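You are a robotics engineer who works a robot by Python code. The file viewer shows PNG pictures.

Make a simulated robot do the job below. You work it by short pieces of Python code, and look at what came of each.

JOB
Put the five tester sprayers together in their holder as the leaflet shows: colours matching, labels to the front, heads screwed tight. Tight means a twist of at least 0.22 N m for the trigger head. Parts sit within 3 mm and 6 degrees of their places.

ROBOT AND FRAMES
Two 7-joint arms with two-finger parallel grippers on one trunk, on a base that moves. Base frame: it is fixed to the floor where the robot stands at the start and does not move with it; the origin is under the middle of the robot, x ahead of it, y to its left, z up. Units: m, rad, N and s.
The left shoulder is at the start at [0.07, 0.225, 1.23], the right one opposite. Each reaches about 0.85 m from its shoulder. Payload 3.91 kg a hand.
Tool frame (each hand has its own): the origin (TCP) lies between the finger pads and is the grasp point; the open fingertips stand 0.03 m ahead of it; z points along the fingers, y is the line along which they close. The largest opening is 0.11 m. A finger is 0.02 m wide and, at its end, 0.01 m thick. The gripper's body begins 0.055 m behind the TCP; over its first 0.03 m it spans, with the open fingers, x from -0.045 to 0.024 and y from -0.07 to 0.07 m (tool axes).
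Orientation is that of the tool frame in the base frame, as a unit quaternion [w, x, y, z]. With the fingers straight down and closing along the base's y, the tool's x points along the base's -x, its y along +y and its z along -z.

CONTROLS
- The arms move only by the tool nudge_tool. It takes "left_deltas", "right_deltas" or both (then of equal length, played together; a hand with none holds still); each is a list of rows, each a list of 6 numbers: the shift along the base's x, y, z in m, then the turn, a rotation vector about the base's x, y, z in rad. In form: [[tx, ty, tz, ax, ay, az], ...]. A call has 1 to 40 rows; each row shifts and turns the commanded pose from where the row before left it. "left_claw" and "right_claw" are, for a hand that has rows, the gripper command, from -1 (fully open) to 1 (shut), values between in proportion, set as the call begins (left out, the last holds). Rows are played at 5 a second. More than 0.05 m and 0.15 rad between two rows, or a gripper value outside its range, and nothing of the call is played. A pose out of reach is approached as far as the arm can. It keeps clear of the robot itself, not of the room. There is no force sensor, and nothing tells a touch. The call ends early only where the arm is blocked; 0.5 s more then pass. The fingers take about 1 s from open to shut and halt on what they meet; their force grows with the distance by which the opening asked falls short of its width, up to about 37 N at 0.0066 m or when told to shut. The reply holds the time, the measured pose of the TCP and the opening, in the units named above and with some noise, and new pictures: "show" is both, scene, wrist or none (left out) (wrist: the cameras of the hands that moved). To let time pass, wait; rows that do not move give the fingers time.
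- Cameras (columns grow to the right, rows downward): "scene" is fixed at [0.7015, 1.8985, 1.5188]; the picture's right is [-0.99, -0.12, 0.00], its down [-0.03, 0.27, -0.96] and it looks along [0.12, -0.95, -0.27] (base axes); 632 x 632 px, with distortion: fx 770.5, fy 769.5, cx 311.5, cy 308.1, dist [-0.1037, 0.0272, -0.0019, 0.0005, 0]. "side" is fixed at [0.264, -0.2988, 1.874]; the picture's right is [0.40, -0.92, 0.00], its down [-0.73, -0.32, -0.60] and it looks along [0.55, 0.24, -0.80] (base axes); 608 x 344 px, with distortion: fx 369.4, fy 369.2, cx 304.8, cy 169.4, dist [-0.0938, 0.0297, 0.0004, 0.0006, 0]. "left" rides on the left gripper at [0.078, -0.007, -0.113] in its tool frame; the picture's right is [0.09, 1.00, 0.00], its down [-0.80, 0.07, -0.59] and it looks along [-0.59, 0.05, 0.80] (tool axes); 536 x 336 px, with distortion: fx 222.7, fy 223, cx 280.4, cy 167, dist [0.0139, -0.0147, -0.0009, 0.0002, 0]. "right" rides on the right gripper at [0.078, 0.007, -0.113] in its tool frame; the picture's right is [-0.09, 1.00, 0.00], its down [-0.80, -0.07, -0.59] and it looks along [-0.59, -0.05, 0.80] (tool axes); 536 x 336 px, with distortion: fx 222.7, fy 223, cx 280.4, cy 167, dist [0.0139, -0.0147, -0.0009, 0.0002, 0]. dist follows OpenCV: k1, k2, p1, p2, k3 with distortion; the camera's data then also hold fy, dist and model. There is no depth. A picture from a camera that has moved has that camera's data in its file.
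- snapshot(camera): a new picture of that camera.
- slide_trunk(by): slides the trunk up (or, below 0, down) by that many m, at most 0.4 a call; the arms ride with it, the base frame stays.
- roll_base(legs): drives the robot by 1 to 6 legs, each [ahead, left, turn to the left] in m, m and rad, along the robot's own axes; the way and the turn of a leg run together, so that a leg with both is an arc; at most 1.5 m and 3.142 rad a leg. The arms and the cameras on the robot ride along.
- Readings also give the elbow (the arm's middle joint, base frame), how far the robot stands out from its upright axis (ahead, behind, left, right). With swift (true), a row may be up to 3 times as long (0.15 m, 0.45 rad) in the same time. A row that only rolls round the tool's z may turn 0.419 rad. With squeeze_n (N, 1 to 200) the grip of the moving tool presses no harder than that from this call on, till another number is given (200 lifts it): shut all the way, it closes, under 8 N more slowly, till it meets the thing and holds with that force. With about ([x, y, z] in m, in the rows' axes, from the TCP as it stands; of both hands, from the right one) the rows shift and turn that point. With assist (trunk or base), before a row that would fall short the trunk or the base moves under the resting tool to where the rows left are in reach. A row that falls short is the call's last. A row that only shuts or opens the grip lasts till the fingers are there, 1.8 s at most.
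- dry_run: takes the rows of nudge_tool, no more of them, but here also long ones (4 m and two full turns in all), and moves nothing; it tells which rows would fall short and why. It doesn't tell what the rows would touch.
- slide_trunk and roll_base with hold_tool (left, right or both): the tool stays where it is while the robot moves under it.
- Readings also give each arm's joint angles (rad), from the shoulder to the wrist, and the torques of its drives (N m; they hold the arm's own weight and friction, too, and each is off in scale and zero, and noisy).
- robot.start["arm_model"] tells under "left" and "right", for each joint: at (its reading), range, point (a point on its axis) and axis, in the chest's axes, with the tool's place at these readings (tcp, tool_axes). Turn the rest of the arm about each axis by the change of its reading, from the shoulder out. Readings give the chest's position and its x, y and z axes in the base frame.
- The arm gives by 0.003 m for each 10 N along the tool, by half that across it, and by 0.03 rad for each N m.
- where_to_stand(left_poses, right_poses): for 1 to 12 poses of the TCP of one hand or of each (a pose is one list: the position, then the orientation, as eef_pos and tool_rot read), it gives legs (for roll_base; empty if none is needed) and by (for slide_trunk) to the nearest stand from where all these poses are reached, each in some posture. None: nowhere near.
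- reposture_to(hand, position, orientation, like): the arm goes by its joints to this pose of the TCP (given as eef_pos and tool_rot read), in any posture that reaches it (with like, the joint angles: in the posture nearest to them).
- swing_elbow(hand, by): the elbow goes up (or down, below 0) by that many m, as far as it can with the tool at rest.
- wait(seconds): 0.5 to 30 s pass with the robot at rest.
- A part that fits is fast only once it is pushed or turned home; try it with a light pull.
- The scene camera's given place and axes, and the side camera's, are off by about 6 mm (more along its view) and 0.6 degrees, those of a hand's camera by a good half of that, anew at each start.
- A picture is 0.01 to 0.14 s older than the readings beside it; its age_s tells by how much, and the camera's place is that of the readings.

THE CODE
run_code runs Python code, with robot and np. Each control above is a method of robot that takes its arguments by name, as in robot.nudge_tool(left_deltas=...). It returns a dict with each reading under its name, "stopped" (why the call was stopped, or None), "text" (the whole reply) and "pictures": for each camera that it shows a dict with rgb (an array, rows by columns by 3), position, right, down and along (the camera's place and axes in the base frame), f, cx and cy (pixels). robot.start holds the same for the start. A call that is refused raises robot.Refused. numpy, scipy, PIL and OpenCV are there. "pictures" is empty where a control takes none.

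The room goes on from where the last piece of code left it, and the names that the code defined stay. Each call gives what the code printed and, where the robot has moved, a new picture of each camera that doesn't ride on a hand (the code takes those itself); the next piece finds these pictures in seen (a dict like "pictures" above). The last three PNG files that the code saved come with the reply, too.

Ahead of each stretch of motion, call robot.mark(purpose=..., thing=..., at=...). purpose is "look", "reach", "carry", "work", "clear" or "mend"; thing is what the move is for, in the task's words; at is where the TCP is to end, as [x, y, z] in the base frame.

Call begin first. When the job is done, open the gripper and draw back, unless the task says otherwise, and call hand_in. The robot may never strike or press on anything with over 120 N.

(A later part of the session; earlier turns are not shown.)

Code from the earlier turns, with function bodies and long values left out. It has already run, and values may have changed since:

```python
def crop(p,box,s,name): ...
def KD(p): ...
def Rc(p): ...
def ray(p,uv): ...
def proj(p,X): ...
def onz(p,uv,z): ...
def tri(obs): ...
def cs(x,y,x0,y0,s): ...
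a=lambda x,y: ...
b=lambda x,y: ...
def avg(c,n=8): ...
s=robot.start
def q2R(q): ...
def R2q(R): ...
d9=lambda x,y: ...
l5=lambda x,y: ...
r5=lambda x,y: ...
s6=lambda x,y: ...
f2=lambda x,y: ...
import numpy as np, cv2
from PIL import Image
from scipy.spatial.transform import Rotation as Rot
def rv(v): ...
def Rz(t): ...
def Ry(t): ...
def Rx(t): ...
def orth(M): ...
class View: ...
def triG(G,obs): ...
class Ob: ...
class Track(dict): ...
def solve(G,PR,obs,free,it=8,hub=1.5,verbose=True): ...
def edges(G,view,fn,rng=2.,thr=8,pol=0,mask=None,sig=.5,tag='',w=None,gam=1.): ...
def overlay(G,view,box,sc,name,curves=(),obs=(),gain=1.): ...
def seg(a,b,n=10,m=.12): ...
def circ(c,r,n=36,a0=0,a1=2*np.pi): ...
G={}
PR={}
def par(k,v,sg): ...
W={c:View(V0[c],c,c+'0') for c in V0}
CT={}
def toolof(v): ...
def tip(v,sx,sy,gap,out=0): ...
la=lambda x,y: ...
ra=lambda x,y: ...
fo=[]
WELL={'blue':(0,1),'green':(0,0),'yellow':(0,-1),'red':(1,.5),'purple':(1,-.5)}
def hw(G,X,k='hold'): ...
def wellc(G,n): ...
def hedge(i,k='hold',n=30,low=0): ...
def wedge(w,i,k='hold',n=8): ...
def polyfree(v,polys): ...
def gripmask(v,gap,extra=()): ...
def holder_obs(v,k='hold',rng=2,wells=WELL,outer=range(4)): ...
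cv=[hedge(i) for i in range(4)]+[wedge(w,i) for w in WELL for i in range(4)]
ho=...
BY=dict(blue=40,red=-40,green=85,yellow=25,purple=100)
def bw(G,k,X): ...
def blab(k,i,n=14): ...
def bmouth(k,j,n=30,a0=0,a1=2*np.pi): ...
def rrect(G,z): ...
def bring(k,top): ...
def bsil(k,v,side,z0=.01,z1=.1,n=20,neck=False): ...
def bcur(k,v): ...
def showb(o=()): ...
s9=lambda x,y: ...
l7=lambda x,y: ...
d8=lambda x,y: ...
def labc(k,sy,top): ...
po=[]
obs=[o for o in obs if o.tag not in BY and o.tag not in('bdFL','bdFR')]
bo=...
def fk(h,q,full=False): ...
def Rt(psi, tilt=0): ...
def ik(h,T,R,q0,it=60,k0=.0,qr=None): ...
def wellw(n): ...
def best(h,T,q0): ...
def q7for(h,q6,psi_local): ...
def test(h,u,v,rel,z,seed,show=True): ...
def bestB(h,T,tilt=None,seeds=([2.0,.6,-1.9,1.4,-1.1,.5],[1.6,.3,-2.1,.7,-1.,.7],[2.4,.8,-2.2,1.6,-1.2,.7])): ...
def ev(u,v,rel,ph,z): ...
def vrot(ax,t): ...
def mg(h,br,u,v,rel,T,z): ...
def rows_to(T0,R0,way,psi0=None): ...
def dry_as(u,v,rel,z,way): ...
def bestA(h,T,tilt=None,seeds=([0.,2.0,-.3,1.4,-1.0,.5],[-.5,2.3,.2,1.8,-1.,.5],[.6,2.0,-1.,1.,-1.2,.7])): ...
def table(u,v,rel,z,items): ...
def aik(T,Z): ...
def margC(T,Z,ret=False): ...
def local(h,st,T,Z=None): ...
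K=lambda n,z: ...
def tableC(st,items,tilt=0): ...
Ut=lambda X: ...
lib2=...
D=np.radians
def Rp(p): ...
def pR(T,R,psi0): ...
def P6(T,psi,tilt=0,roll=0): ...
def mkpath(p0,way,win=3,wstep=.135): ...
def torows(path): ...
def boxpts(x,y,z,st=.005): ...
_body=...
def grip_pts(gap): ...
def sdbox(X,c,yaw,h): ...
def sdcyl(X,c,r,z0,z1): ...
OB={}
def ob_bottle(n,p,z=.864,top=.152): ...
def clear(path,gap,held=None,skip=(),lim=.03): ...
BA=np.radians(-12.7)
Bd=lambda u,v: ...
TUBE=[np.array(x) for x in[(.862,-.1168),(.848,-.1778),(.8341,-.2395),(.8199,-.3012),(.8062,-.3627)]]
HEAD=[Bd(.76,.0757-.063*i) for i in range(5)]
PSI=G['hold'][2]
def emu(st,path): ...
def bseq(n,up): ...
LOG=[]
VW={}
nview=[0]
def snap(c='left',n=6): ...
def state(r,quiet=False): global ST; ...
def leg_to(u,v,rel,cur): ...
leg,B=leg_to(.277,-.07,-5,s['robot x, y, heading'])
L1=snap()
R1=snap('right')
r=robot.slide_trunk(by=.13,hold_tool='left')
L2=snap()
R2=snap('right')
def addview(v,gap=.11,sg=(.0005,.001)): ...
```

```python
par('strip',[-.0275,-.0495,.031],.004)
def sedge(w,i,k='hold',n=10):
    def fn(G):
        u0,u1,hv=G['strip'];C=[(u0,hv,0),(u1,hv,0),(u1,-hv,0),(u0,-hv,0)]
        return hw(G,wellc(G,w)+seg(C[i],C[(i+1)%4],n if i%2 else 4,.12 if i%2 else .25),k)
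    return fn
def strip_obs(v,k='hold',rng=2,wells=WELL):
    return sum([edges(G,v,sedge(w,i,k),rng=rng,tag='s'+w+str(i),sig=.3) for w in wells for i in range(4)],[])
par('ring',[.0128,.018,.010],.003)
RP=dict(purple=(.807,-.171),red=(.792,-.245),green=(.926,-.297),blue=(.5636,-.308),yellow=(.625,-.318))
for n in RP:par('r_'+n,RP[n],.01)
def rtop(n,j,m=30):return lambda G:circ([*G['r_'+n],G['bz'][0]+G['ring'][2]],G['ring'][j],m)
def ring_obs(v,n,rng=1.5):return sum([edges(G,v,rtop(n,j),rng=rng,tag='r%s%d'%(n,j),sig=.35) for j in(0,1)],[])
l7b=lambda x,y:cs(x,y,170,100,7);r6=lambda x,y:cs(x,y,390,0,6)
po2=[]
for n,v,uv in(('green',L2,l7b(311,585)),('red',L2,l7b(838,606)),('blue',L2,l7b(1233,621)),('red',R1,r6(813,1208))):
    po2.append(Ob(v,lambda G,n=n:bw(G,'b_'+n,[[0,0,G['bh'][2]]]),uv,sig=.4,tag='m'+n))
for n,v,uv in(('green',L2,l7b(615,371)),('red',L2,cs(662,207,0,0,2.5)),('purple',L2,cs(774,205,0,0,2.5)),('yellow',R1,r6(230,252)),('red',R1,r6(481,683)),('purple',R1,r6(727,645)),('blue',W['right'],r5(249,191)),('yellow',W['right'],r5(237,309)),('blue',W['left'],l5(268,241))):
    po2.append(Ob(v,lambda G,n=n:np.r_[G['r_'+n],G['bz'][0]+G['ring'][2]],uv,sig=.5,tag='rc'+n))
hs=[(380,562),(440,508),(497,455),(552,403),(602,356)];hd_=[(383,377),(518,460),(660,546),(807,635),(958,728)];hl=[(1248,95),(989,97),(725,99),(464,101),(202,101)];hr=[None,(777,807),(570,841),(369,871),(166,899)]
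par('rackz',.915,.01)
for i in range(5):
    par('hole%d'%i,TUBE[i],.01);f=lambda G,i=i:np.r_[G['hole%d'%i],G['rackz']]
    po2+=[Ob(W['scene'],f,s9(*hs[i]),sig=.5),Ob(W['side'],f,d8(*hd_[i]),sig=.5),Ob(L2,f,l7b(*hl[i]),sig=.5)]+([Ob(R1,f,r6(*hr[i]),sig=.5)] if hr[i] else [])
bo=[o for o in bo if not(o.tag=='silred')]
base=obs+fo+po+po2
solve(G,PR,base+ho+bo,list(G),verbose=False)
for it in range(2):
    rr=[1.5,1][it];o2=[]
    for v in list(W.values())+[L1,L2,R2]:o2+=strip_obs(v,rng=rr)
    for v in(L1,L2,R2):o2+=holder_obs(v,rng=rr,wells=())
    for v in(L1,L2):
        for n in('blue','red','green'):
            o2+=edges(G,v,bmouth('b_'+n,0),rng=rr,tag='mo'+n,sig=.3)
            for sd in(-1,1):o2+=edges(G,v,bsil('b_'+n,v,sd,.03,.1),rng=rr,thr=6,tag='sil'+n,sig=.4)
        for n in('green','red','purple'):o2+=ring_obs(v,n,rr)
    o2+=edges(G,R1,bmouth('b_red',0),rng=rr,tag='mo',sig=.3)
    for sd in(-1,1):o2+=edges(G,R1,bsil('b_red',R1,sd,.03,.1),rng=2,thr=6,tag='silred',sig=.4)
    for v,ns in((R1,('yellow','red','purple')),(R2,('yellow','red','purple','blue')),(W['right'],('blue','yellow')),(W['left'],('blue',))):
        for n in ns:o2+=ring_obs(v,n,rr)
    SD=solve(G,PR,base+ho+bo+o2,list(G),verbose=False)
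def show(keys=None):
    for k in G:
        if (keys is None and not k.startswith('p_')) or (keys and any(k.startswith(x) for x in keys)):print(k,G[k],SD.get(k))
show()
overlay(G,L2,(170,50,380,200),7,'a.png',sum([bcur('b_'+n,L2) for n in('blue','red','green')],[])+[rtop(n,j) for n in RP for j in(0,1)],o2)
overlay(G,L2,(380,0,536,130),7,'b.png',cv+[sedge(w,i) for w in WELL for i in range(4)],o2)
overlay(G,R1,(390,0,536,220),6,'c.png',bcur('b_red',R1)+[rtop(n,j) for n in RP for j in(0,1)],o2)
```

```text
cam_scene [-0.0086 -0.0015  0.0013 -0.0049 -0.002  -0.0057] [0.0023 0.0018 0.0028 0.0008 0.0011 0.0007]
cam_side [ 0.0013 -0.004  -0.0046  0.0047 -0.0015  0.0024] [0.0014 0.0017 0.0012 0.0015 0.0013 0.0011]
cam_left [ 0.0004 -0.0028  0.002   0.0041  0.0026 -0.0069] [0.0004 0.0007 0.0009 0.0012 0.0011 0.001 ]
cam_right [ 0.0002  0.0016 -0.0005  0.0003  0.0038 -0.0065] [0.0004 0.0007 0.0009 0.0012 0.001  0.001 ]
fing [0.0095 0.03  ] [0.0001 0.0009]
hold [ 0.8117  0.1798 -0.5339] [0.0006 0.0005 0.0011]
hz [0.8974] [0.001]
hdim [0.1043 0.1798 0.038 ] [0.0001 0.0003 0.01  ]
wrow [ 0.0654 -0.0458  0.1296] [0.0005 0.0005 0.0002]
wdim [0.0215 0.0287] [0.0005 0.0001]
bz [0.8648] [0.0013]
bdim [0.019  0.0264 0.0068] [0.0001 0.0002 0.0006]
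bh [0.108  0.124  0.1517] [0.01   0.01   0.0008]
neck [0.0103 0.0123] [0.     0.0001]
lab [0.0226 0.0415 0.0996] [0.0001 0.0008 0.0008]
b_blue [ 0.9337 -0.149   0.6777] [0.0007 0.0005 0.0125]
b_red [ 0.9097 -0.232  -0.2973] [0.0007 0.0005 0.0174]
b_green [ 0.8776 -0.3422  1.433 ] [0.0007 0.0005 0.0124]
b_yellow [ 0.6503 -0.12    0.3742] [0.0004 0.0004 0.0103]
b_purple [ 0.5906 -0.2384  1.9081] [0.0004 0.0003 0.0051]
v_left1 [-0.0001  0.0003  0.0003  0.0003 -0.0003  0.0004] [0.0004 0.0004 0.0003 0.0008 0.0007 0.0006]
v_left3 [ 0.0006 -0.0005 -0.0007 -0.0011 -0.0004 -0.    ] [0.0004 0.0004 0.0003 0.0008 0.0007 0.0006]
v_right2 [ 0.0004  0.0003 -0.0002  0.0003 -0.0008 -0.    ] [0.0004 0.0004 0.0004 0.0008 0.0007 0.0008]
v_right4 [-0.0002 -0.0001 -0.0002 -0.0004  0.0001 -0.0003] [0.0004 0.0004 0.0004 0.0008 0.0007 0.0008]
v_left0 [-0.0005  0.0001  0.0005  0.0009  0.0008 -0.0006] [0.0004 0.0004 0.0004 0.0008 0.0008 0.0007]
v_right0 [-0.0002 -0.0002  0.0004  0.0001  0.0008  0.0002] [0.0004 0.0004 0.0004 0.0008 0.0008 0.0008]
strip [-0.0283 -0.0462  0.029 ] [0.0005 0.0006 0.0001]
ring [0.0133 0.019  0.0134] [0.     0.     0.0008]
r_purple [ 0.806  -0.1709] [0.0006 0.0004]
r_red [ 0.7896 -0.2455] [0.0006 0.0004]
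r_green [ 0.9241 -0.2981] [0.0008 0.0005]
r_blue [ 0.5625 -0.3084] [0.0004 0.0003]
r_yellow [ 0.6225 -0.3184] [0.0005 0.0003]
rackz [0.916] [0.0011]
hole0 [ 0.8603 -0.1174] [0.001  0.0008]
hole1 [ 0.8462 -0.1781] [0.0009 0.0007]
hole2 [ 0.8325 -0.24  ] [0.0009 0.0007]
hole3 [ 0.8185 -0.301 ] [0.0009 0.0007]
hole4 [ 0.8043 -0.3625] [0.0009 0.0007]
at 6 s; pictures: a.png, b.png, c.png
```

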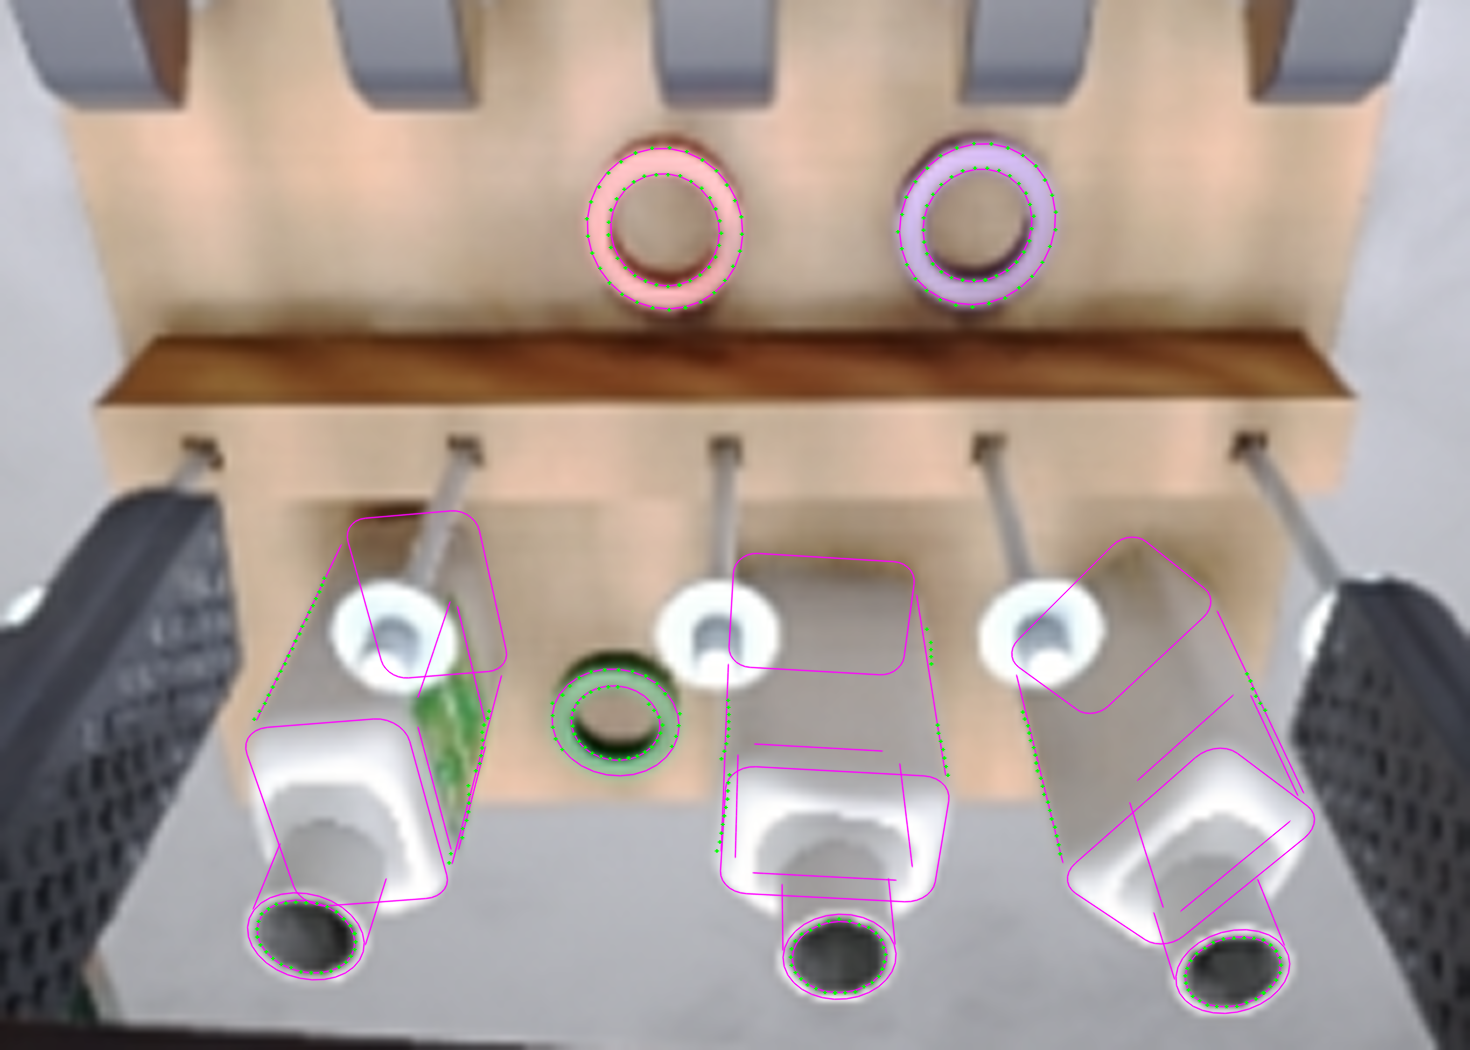

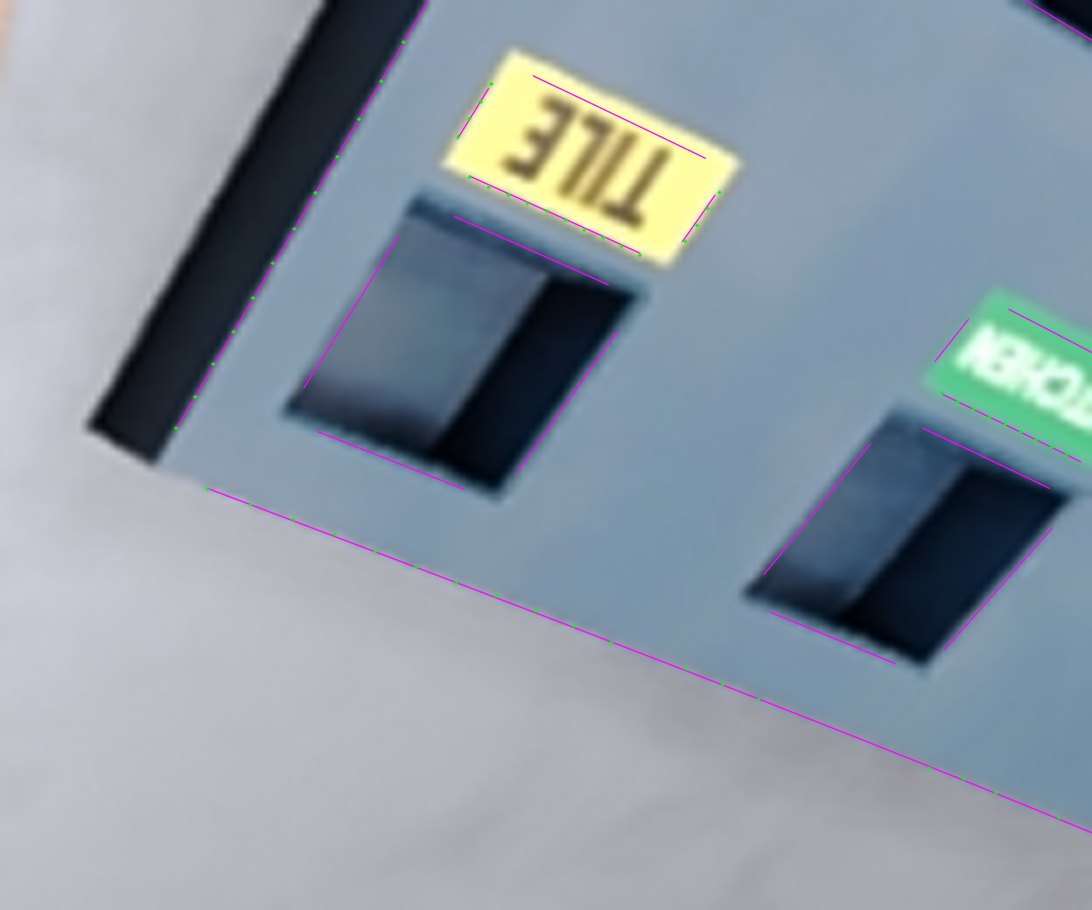

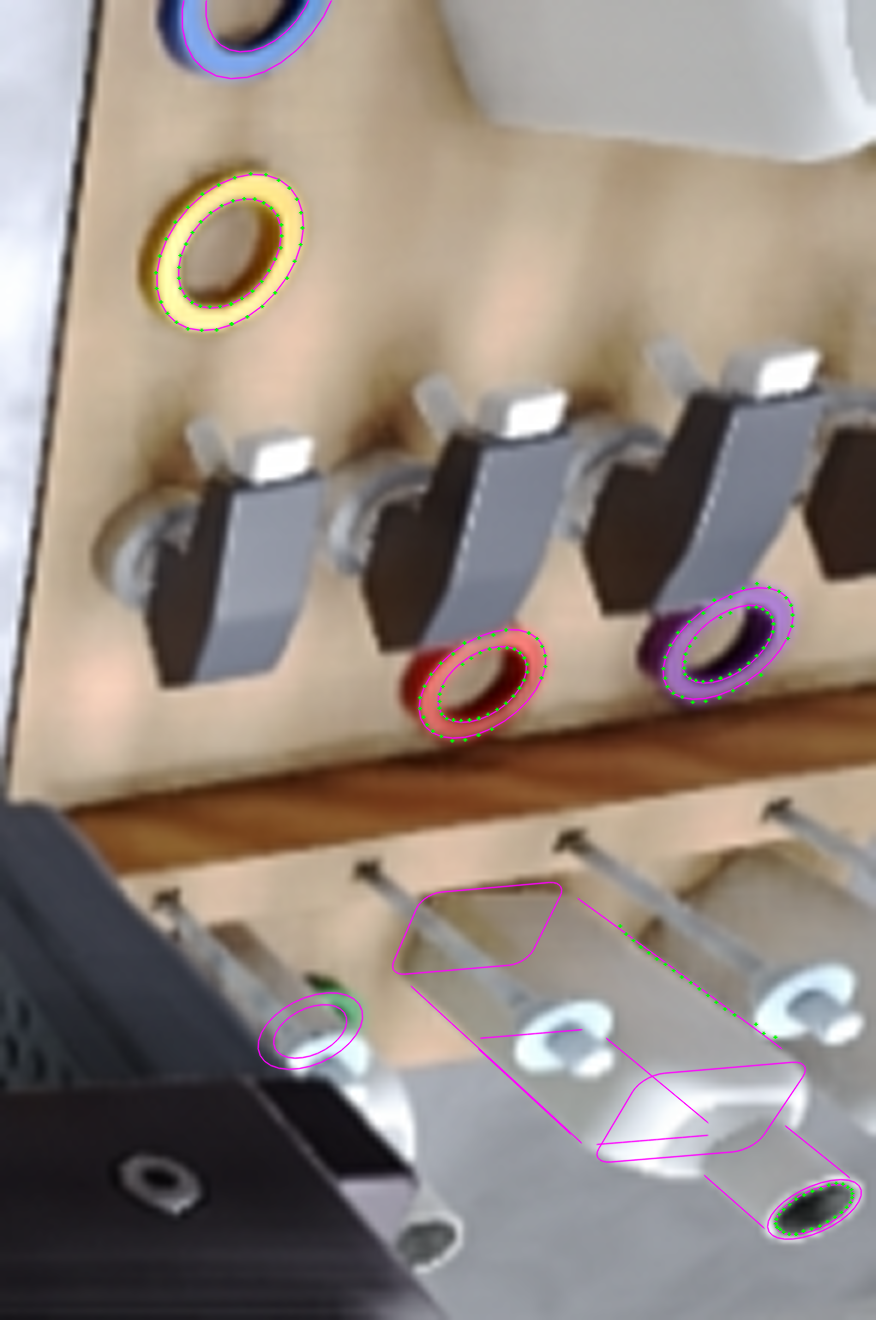

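```python
G0={k:v for k,v in G.items() if not k.startswith('v_')}
g1=L1.fl.mean(2).astype(np.uint8);g2=L2.fl.mean(2).astype(np.uint8)
X=np.array([[*G['r_red'],.878],[*G['r_purple'],.878],[*G['b_red'][:2],1.016],[*G['b_blue'][:2],1.016],hw(G,wellc(G,'yellow')+[-.038,0,0])])
u1=L1.proj(G0,X);u2=L2.proj(G0,X);fl,_,_=cv2.calcOpticalFlowPyrLK(g1,g2,np.float32(u1)[:,None],None,winSize=(21,21),maxLevel=0)
print(np.c_[u2-u1,fl[:,0]-u1])
G['strip'][1]=-.0497;PR['strip']=(G['strip'].copy(),np.array([.002,.002,.002]))
o2=[o for o in o2 if not(o.tag[0]=='s' and o.tag[:3]!='sil' and o.tag[-1]=='1')]
for v in(L1,L2,W['left']):
    for w in WELL:o2+=edges(G,v,sedge(w,1),rng=1.2,tag='s'+w+'1',sig=.3)
SD=solve(G,PR,base+ho+bo+o2,list(G),verbose=False);show(['strip','wrow','hold','cam_left','b_'])
ALLO=base+ho+bo+o2
for n in BY:ob_bottle(n,G['b_'+n].copy())
R,t=toolof(L2);CMD=pR((t+toolof(L1)[1]+np.array(ST['left_eef_pos']))/3,R,0);print(CMD)
p=G['b_blue'];ps=p[2]-np.pi
hov=P6([*p[:2],1.075],ps)
pa=mkpath(CMD,[(P6([*(p[:2]+(CMD[:2]-p[:2])*.1),1.11],ps+.1),.035),(hov,.02)]);print(len(pa),clear(pa,.085),robot.dry_run(left_deltas=torows(pa))['text'])
pb=mkpath(hov,[(P6([*p[:2],.976],ps),.02)]);print(len(pb),clear(pb,.08))
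```

```text
[[-0.1367 -0.858  -0.535   0.3075]
 [ 0.0263 -0.8104 -0.5866  0.354 ]
 [-0.1273 -0.4878 -0.6351  0.3652]
 [ 0.0535 -0.4364 -0.6917  0.4355]
 [ 0.6722 -0.9815 -0.6182  0.4593]]
cam_left [ 0.0004 -0.0027  0.0025  0.004   0.0027 -0.007 ] [0.0004 0.0007 0.0009 0.0012 0.0011 0.001 ]
hold [ 0.8117  0.1794 -0.5335] [0.0006 0.0005 0.0011]
wrow [ 0.0658 -0.0461  0.1295] [0.0005 0.0005 0.0002]
b_blue [ 0.934  -0.1492  0.679 ] [0.0007 0.0005 0.0125]
b_red [ 0.91   -0.2322 -0.3   ] [0.0007 0.0005 0.0172]
b_green [ 0.8779 -0.3424  1.4318] [0.0007 0.0005 0.0123]
b_yellow [ 0.6503 -0.12    0.3705] [0.0004 0.0004 0.0101]
b_purple [ 0.5906 -0.2383  1.9078] [0.0004 0.0003 0.005 ]
strip [-0.0283 -0.048   0.029 ] [0.0005 0.0006 0.0001]
[ 0.7641 -0.2133  1.1616 -0.31   -0.0004  0.0026]
21 {} every row is in reach
8 {'Bblue': 13, 'Bred': 26, 'T0': 13}
at 6 s; pictures: scene, side
```

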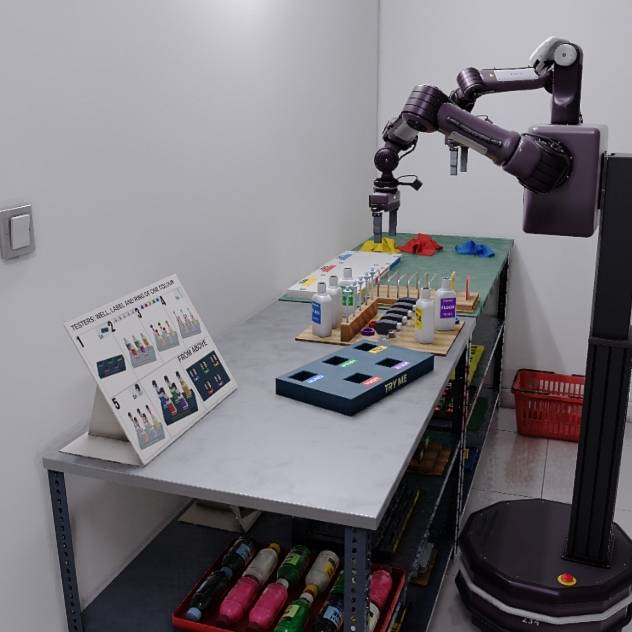

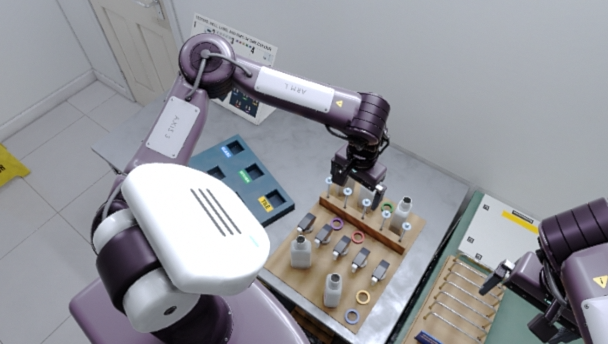

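```python
for k in PR:
    if k.startswith('v_'):PR[k]=(np.zeros(6),np.array([.0007]*3+[.0014]*3))
claw=lambda g:float(np.clip(1-2*g/.11,-1,1))
def play(path,gap=None,quiet=False,**kw):
    global CMD
    rows=torows(path);assert len(rows)<=40,len(rows)
    if gap is not None:kw['left_claw']=claw(gap)
    r=robot.nudge_tool(left_deltas=rows,**kw);CMD=np.array(path[-1]);R,t=state(r,True)
    m=pR((t+np.array(r['left_eef_pos']))/2,orth(R+q2R(r['left_tool_rot'])),CMD[3])
    if not quiet or r['stopped']:
        print('t',r['time'],'rows',len(rows),'stop',r['stopped'],'gap',r['left_finger_gap'],'err',((m-CMD)*1000).round(1),'chest z',r['chest position'][2])
        print('  q',r['left_joint angles'],'tq',r['left_joint torques'])
    r['m']=m;return r
robot.mark(purpose='reach',thing='blue bottle',at=[float(p[0]),float(p[1]),.976])
r=play(pa,.08)
v=snap();addview(v,.08,(.0007,.0014));Vb1=v
overlay(G,v,(120,0,440,210),4,'a.png',sum([bcur('b_'+n,v) for n in('blue','red')],[]))
```

```text
t 10.7 rows 20 stop None gap 0.0801 err [-0.7  0.8  1.4 -1.5 -3.9 -1.5] chest z 1.3588
  q [1.785, 0.192, -2.276, 0.846, -1.183, 0.581, 0.115] tq [22.94, 0.31, 3.6, -6.06, 0.12, -0.14, -0.05]
at 11 s; pictures: scene, side, a.png
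```

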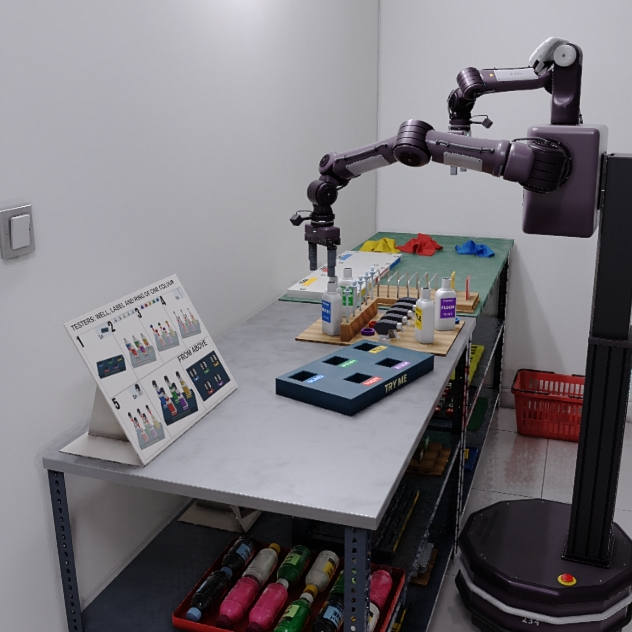

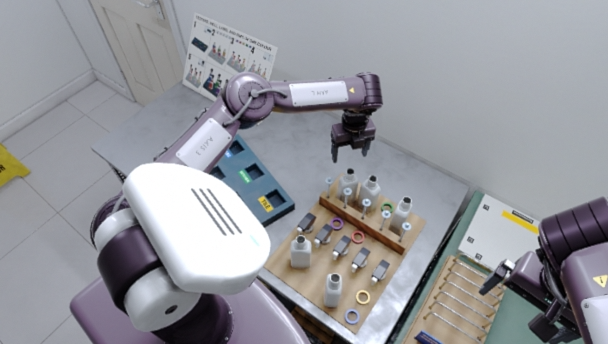

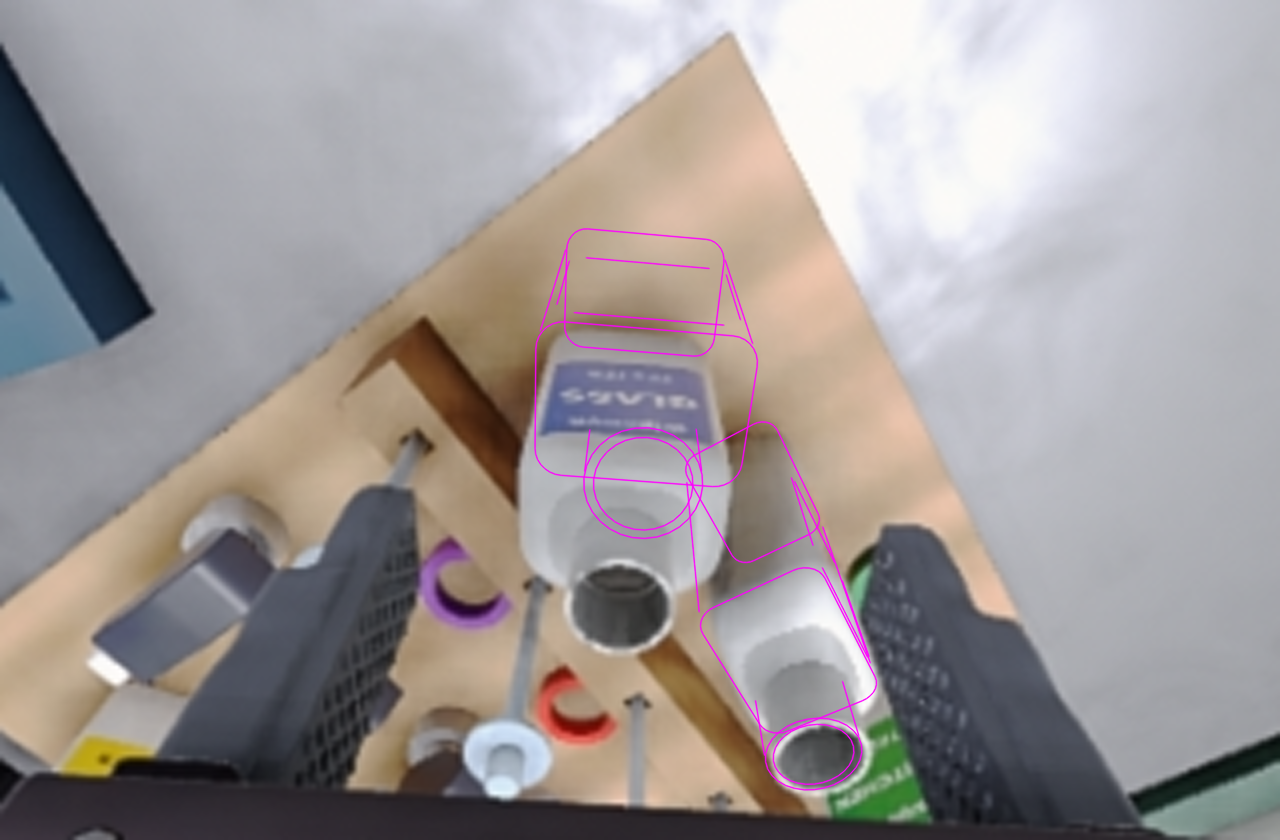

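```python
Sx=snap('scene',8);Dx=snap('side',8)
i1=overlay(G,W['scene'],(270,250,480,420),4,None);i2=overlay(G,Sx,(270,250,480,420),4,None)
Image.fromarray(np.hstack([i1,i2])).save('a.png')
overlay(G,Dx,(280,150,420,330),6,'b.png',sum([bcur('b_'+n,Dx) for n in BY],[]))
print(v.onz(G,cs(619,606,120,0,4),1.0165))
print(pa[:,:4])
```

```text
[ 0.909  -0.1655  1.0165]
[[ 0.7641 -0.2133  1.1616 -0.31  ]
 [ 0.7666 -0.2124  1.1608 -0.3435]
 [ 0.7737 -0.2097  1.1584 -0.4388]
 [ 0.7833 -0.2061  1.1552 -0.5676]
 [ 0.7929 -0.2025  1.1519 -0.6965]
 [ 0.8025 -0.1988  1.1487 -0.8253]
 [ 0.8121 -0.1952  1.1454 -0.9541]
 [ 0.8217 -0.1916  1.1422 -1.0829]
 [ 0.8313 -0.188   1.1389 -1.2117]
 [ 0.8409 -0.1843  1.1357 -1.3406]
 [ 0.8504 -0.1807  1.1325 -1.4694]
 [ 0.86   -0.1771  1.1292 -1.5982]
 [ 0.8696 -0.1735  1.126  -1.727 ]
 [ 0.8792 -0.1699  1.1227 -1.8558]
 [ 0.8888 -0.1662  1.1195 -1.9847]
 [ 0.8984 -0.1626  1.1163 -2.1135]
 [ 0.908  -0.159   1.113  -2.2421]
 [ 0.9172 -0.1555  1.1058 -2.3475]
 [ 0.9257 -0.1523  1.0919 -2.4142]
 [ 0.9318 -0.15    1.0794 -2.45  ]
 [ 0.934  -0.1492  1.075  -2.4626]]
at 11 s; pictures: a.png, b.png
```

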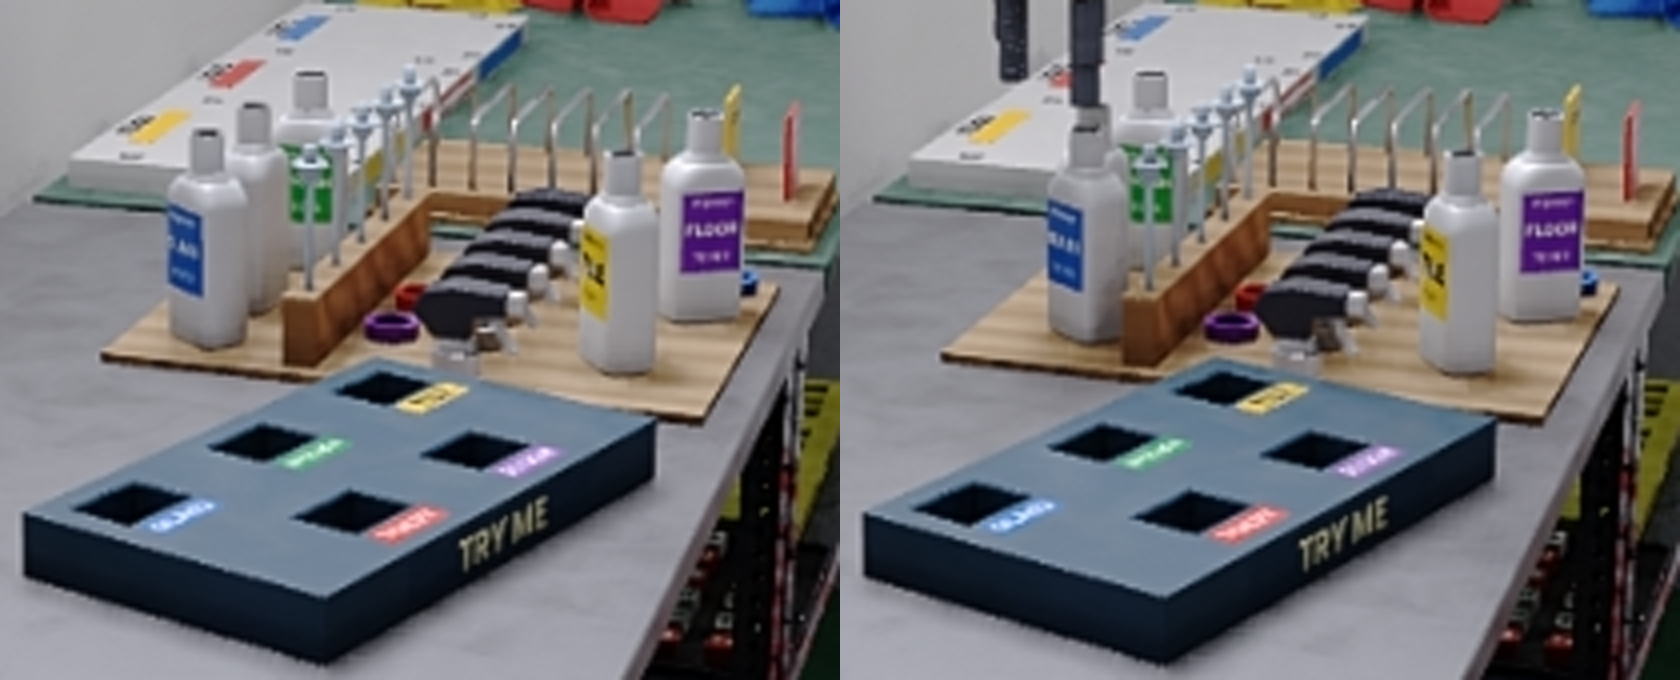

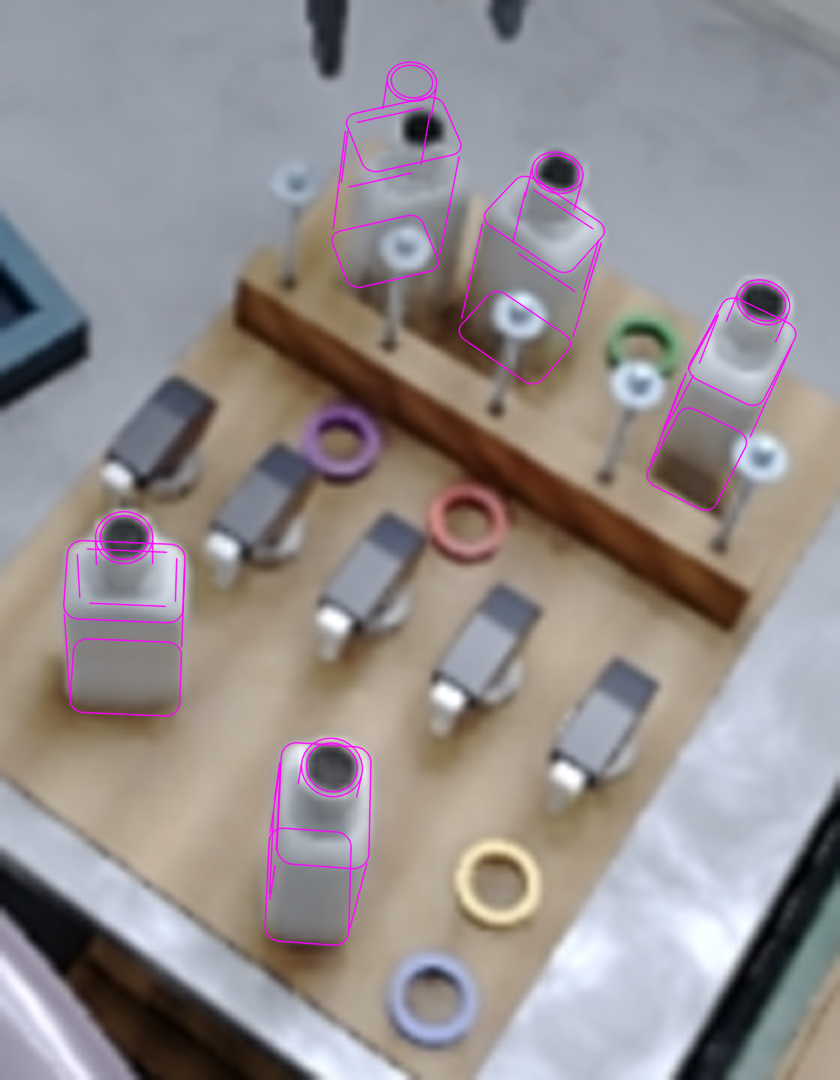

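```python
par('b_blue2',[.909,-.1655,.679],[.01,.01,.3])
def bottle_obs(v,k,rng=1.5,label=True,sil=True,mouth=True,thr=6):
    o=[]
    if mouth:o+=edges(G,v,bmouth(k,0,48),rng=rng,tag='mo',sig=.3,pol=0)
    if label:
        for i in range(4):o+=edges(G,v,blab(k,i),rng=rng,tag='lab%d'%i,sig=.3,thr=thr,w=LW.get(getattr(k,'col',None) or k.split('_')[1].rstrip('0123456789')))
    if sil:
        for sd in(-1,1):o+=edges(G,v,bsil(k,v,sd,.03,.1),rng=rng,thr=thr,tag='sil',sig=.5)
    return o
LW=dict(blue=[-.7,-.3,.5],yellow=[.3,.3,-.9],purple=[.2,-.9,.3],red=[.5,-.6,-.5],green=[-.6,.4,-.6])
for rr in(3,1.5,1.):
    o3=bottle_obs(v,'b_blue2',rr)+bottle_obs(v,'b_red',min(rr,1.5),label=False)+edges(G,Dx,bmouth('b_blue2',0),rng=1,sig=.3)
    for i in(0,1,2):o3+=edges(G,Sx,blab('b_blue2',i),rng=1,sig=.4)
    solve(G,PR,o3,['b_blue2','v_'+v.name],verbose=False)
SD=solve(G,PR,ALLO+o3,list(G),verbose=False);show(['cam_left','b_','v_'+v.name,'bdim','lab','bh','bz','hold'])
ALLO+=o3
overlay(G,v,(220,60,360,210),7,'a.png',sum([bcur(n,v) for n in('b_blue2','b_red')],[]),o3)
for n in BY:ob_bottle(n,G['b_'+n].copy())
ob_bottle('blue',G['b_blue2'].copy());p=G['b_blue2']
for dps,gs in((0,(.064,.068,.072)),(np.pi/2,(.05,.055,.06))):
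    for g in gs:
        for z in(.976,.985):print(dps,g,z,clear(np.array([P6([*p[:2],1.05],p[2]-np.pi+dps),P6([*p[:2],z],p[2]-np.pi+dps)]),g))
```

```text
cam_left [ 0.0002 -0.0028  0.0035  0.0042  0.0027 -0.0064] [0.0004 0.0007 0.0009 0.0012 0.0011 0.0011]
hold [ 0.8122  0.1795 -0.5329] [0.0005 0.0005 0.0011]
bz [0.8643] [0.0013]
bdim [0.0188 0.0265 0.0063] [0.0001 0.0001 0.0005]
bh [0.108  0.124  0.1518] [0.01   0.01   0.0008]
lab [0.0225 0.0414 0.0996] [0.0001 0.0008 0.0008]
b_blue [ 0.9348 -0.1492  0.6777] [0.0005 0.0004 0.0124]
b_red [ 0.9109 -0.2322 -0.2932] [0.0005 0.0004 0.0126]
b_green [ 0.8789 -0.3426  1.4295] [0.0005 0.0005 0.0117]
b_yellow [ 0.6508 -0.1201  0.3704] [0.0003 0.0004 0.01  ]
b_purple [ 0.5911 -0.2385  1.9127] [0.0003 0.0002 0.0048]
v_left5 [-0.0006 -0.0008  0.0022 -0.0014 -0.0003 -0.0005] [0.0006 0.0005 0.0005 0.0012 0.0012 0.0013]
b_blue2 [ 0.909  -0.1648  0.6866] [0.0005 0.0004 0.006 ]
0 0.064 0.976 {'Bblue': 5, 'Bred': 1, 'T0': 6, 'T1': 25, 'rack': 29}
0 0.064 0.985 {'Bblue': 5, 'Bred': 1, 'T0': 6}
0 0.068 0.976 {'Bblue': 7, 'Bred': -1, 'T0': 4, 'T1': 25, 'rack': 29}
0 0.068 0.985 {'Bblue': 7, 'Bred': 0, 'T0': 4}
0 0.072 0.976 {'Bblue': 9, 'Bred': -2, 'T0': 2, 'T1': 25, 'rack': 29}
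0 0.072 0.985 {'Bblue': 9, 'Bred': 0, 'T0': 2}
1.5707963267948966 0.05 0.976 {'Bblue': 5, 'Bred': 11, 'T1': 10}
1.5707963267948966 0.05 0.985 {'Bblue': 5, 'Bred': 11, 'T1': 10}
1.5707963267948966 0.055 0.976 {'Bblue': 7, 'Bred': 11, 'T1': 9}
1.5707963267948966 0.055 0.985 {'Bblue': 7, 'Bred': 11, 'T1': 9}
1.5707963267948966 0.06 0.976 {'Bblue': 10, 'Bred': 11, 'T1': 7}
1.5707963267948966 0.06 0.985 {'Bblue': 10, 'Bred': 11, 'T1': 7}
at 11 s; pictures: a.png
```

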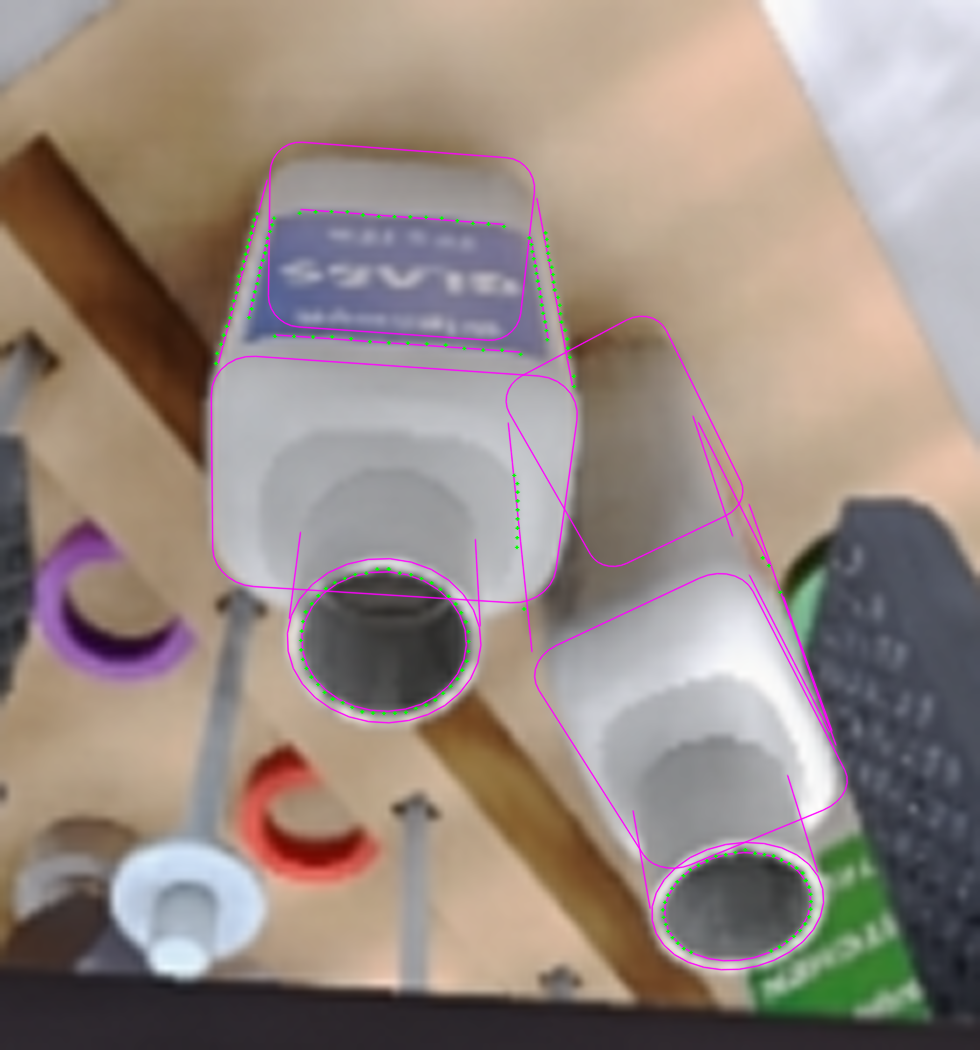

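```python
def truetool(v):
    c=G['v_'+v.name];Rc_=rv(c[3:])@v.R;tc_=v.t+v.R.T@c[:3];Rct,tc=CT[v.cam];R=Rc_.T@Rct;return R,tc_-R@tc
def errof(v):
    R,t=truetool(v);return pR(t,R,CMD[3])-CMD
print((errof(v)*1000).round(1))
p=G['b_blue2'];ps=p[2]-1.5*np.pi
hov=P6([*p[:2],1.055],ps)
pa=mkpath(CMD,[(hov,.02)]);print(len(pa),clear(pa,.08),clear(np.array([hov,P6([*p[:2],.976],ps)]),.056))
w=wellw('blue');print(robot.dry_run(left_deltas=torows(np.array([CMD,hov,P6([*p[:2],.976],ps),P6([*p[:2],1.04],ps),P6([.97,-.08,1.04],ps+.3),P6([*w[:2],1.035],PSI-np.pi/2),P6([*w[:2],.97],PSI-np.pi/2)])))['text'])
robot.mark(purpose='reach',thing='blue bottle',at=[float(p[0]),float(p[1]),.976])
r=play(pa,.056)
v=snap();addview(v,.056,(.0007,.0014))
for rr in(2,1.):
    o3=bottle_obs(v,'b_blue2',rr,label=False)+bottle_obs(v,'b_red',rr,label=False)
    solve(G,PR,o3,['v_'+v.name],verbose=False)
overlay(G,v,(160,40,400,210),5,'a.png',sum([bcur(n,v) for n in('b_blue2','b_red')],[]),o3);print(G['v_'+v.name],(errof(v)*1000).round(1))
```

```text
[-0.7  0.1 -0.1 -1.4 -4.2 -0.1]
15 {'Bblue': 25, 'Bred': 17, 'T1': 16} {'Bblue': 8, 'Bred': 11, 'T0': 30, 'T1': 8}
every row is in reach
t 14.0 rows 14 stop None gap 0.056 err [-1.5  0.9  0.6  4.3  0.9 -4.4] chest z 1.3572
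  q [1.785, 0.222, -2.244, 0.986, -1.138, 0.506, -1.333] tq [23.13, 0.39, 4.69, -5.17, -0.01, -0.09, -0.02]
[-0.0001 -0.0009  0.0014 -0.0025 -0.0006 -0.0021] [-0.5  0.7 -1.4  2.9 -0.7 -2.8]
at 14 s; pictures: scene, side, a.png
```

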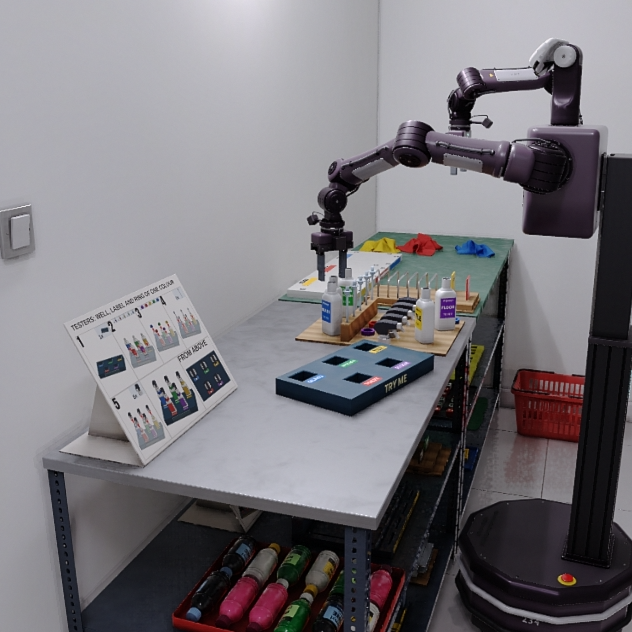

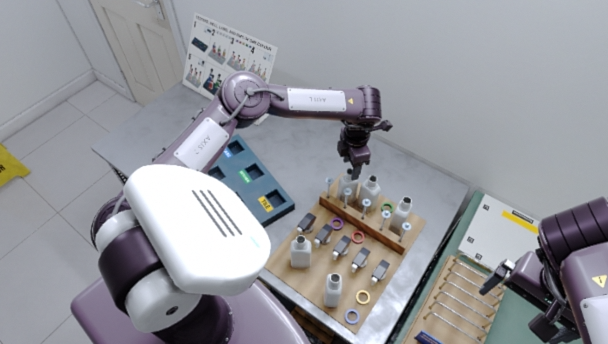

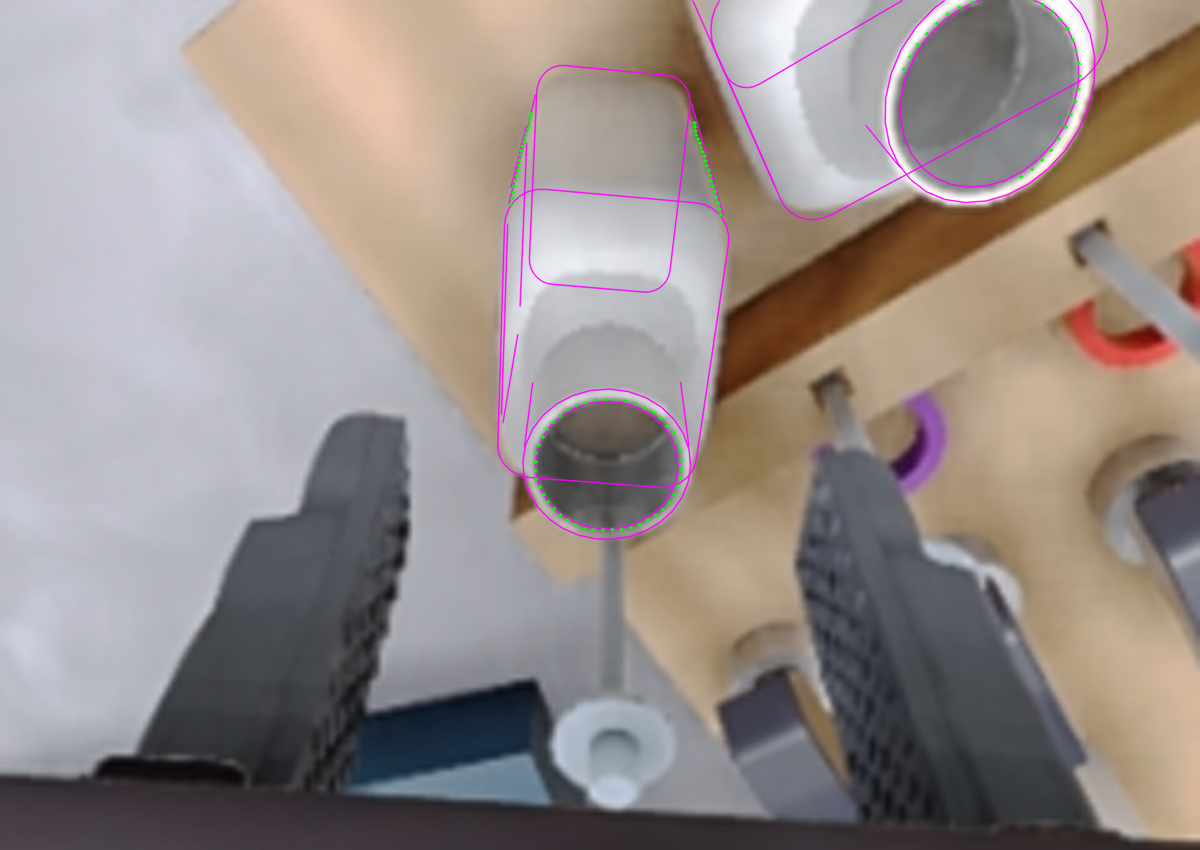

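```python
def _res(s,G):
    X=np.atleast_2d(s.fn(G))
    if s.sel is not None:X=X[s.sel]
    e=s.view.proj(G,X)-s.uv
    if s.n is None:return e.ravel()
    r=(e*s.n).sum(1);b=getattr(s,'bias',None)
    return r+G[b][0] if b else r
Ob.res=_res
def biased(os_,sg=.25):
    for o in os_:
        if o.tag.startswith('mo'):
            o.bias='e_'+o.view.name
            if o.bias not in G:par(o.bias,0,sg)
    return os_
ALLO+=o3;biased(ALLO)
SD=solve(G,PR,ALLO,list(G),verbose=False);show(['cam_left','b_','v_left','e_','bdim','lab','bh','bz','hold','neck','hz'])
e=errof(v);print(e*1000)
CMD=CMD+np.array([-.0008,.0006,0,0,0,-.0034])
p=G['b_blue2'];ps=p[2]-1.5*np.pi
pb=mkpath(CMD,[(P6([*p[:2],1.03],ps),.02),(P6([*p[:2],.976],ps),.02)])
r=play(pb)
def grip(sq=20):
    r=robot.nudge_tool(left_deltas=[[0]*6],left_claw=1,squeeze_n=sq);state(r,True);print('gap',r['left_finger_gap'],'t',r['time'],r['left_joint torques']);return r
r=grip(20)
v=snap();addview(v,r['left_finger_gap'],(.0007,.0014));Vg=v
overlay(G,v,(160,40,400,210),5,'a.png',sum([bcur(n,v) for n in('b_blue2',)],[]))
```

```text
cam_left [-0.     -0.0029  0.0032  0.0041  0.0023 -0.0071] [0.0004 0.0007 0.0009 0.0011 0.001  0.001 ]
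hold [ 0.812   0.1794 -0.5333] [0.0004 0.0004 0.001 ]
hz [0.8972] [0.001]
bz [0.8644] [0.0012]
bdim [0.0189 0.0267 0.007 ] [0.0001 0.0001 0.0005]
bh [0.108  0.124  0.1518] [0.01   0.01   0.0008]
neck [0.0107 0.0123] [0.0001 0.0001]
lab [0.0225 0.0415 0.0996] [0.0001 0.0008 0.0008]
b_blue [ 0.9344 -0.1493  0.6783] [0.0004 0.0004 0.0123]
b_red [ 0.9104 -0.2323 -0.2869] [0.0004 0.0004 0.0124]
b_green [ 0.8784 -0.3426  1.4347] [0.0004 0.0004 0.0114]
b_yellow [ 0.6506 -0.1203  0.3783] [0.0003 0.0004 0.01  ]
b_purple [ 0.5909 -0.2385  1.9126] [0.0003 0.0002 0.0048]
v_left1 [ 0.      0.0008 -0.0002  0.0007 -0.0002  0.0007] [0.0004 0.0005 0.0004 0.0011 0.0009 0.0008]
v_left3 [ 0.0009 -0.0002 -0.0013 -0.0006 -0.0001  0.0003] [0.0004 0.0005 0.0004 0.0011 0.0009 0.0008]
v_left0 [-0.0001  0.0002 -0.0001  0.0009  0.0015 -0.0002] [0.0004 0.0004 0.0004 0.001  0.001  0.0009]
v_left5 [-0.0009 -0.0007  0.0017 -0.0001 -0.0003  0.0012] [0.0005 0.0005 0.0005 0.0011 0.0011 0.0011]
b_blue2 [ 0.9084 -0.1646  0.6936] [0.0004 0.0003 0.0054]
v_left8 [ 0.0001 -0.0003 -0.     -0.0006 -0.0007 -0.0024] [0.0005 0.0005 0.0004 0.0013 0.0012 0.0011]
e_side0 [0.3518] [0.0522]
e_left0 [0.1415] [0.0876]
e_left1 [0.1834] [0.0672]
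e_left3 [0.2075] [0.0671]
e_right2 [0.3167] [0.0812]
e_left5 [-0.0088] [0.1009]
e_left8 [-0.2775] [0.1325]
[-0.5343  0.4512  0.3324  2.7494  1.0886 -2.3892]
t 15.6 rows 6 stop None gap 0.056 err [-0.4 -1.5  2.  -2.3  0.8 -3.5] chest z 1.3606
  q [1.592, 0.169, -2.239, 0.833, -1.056, 0.44, -1.367] tq [23.49, 0.36, 4.08, -4.74, 0.12, -0.09, -0.05]
gap 0.0398 t 17.1 [22.59, 0.02, 3.71, -4.33, 0.1, 0.06, -0.05]
at 17 s; pictures: scene, side, a.png
```

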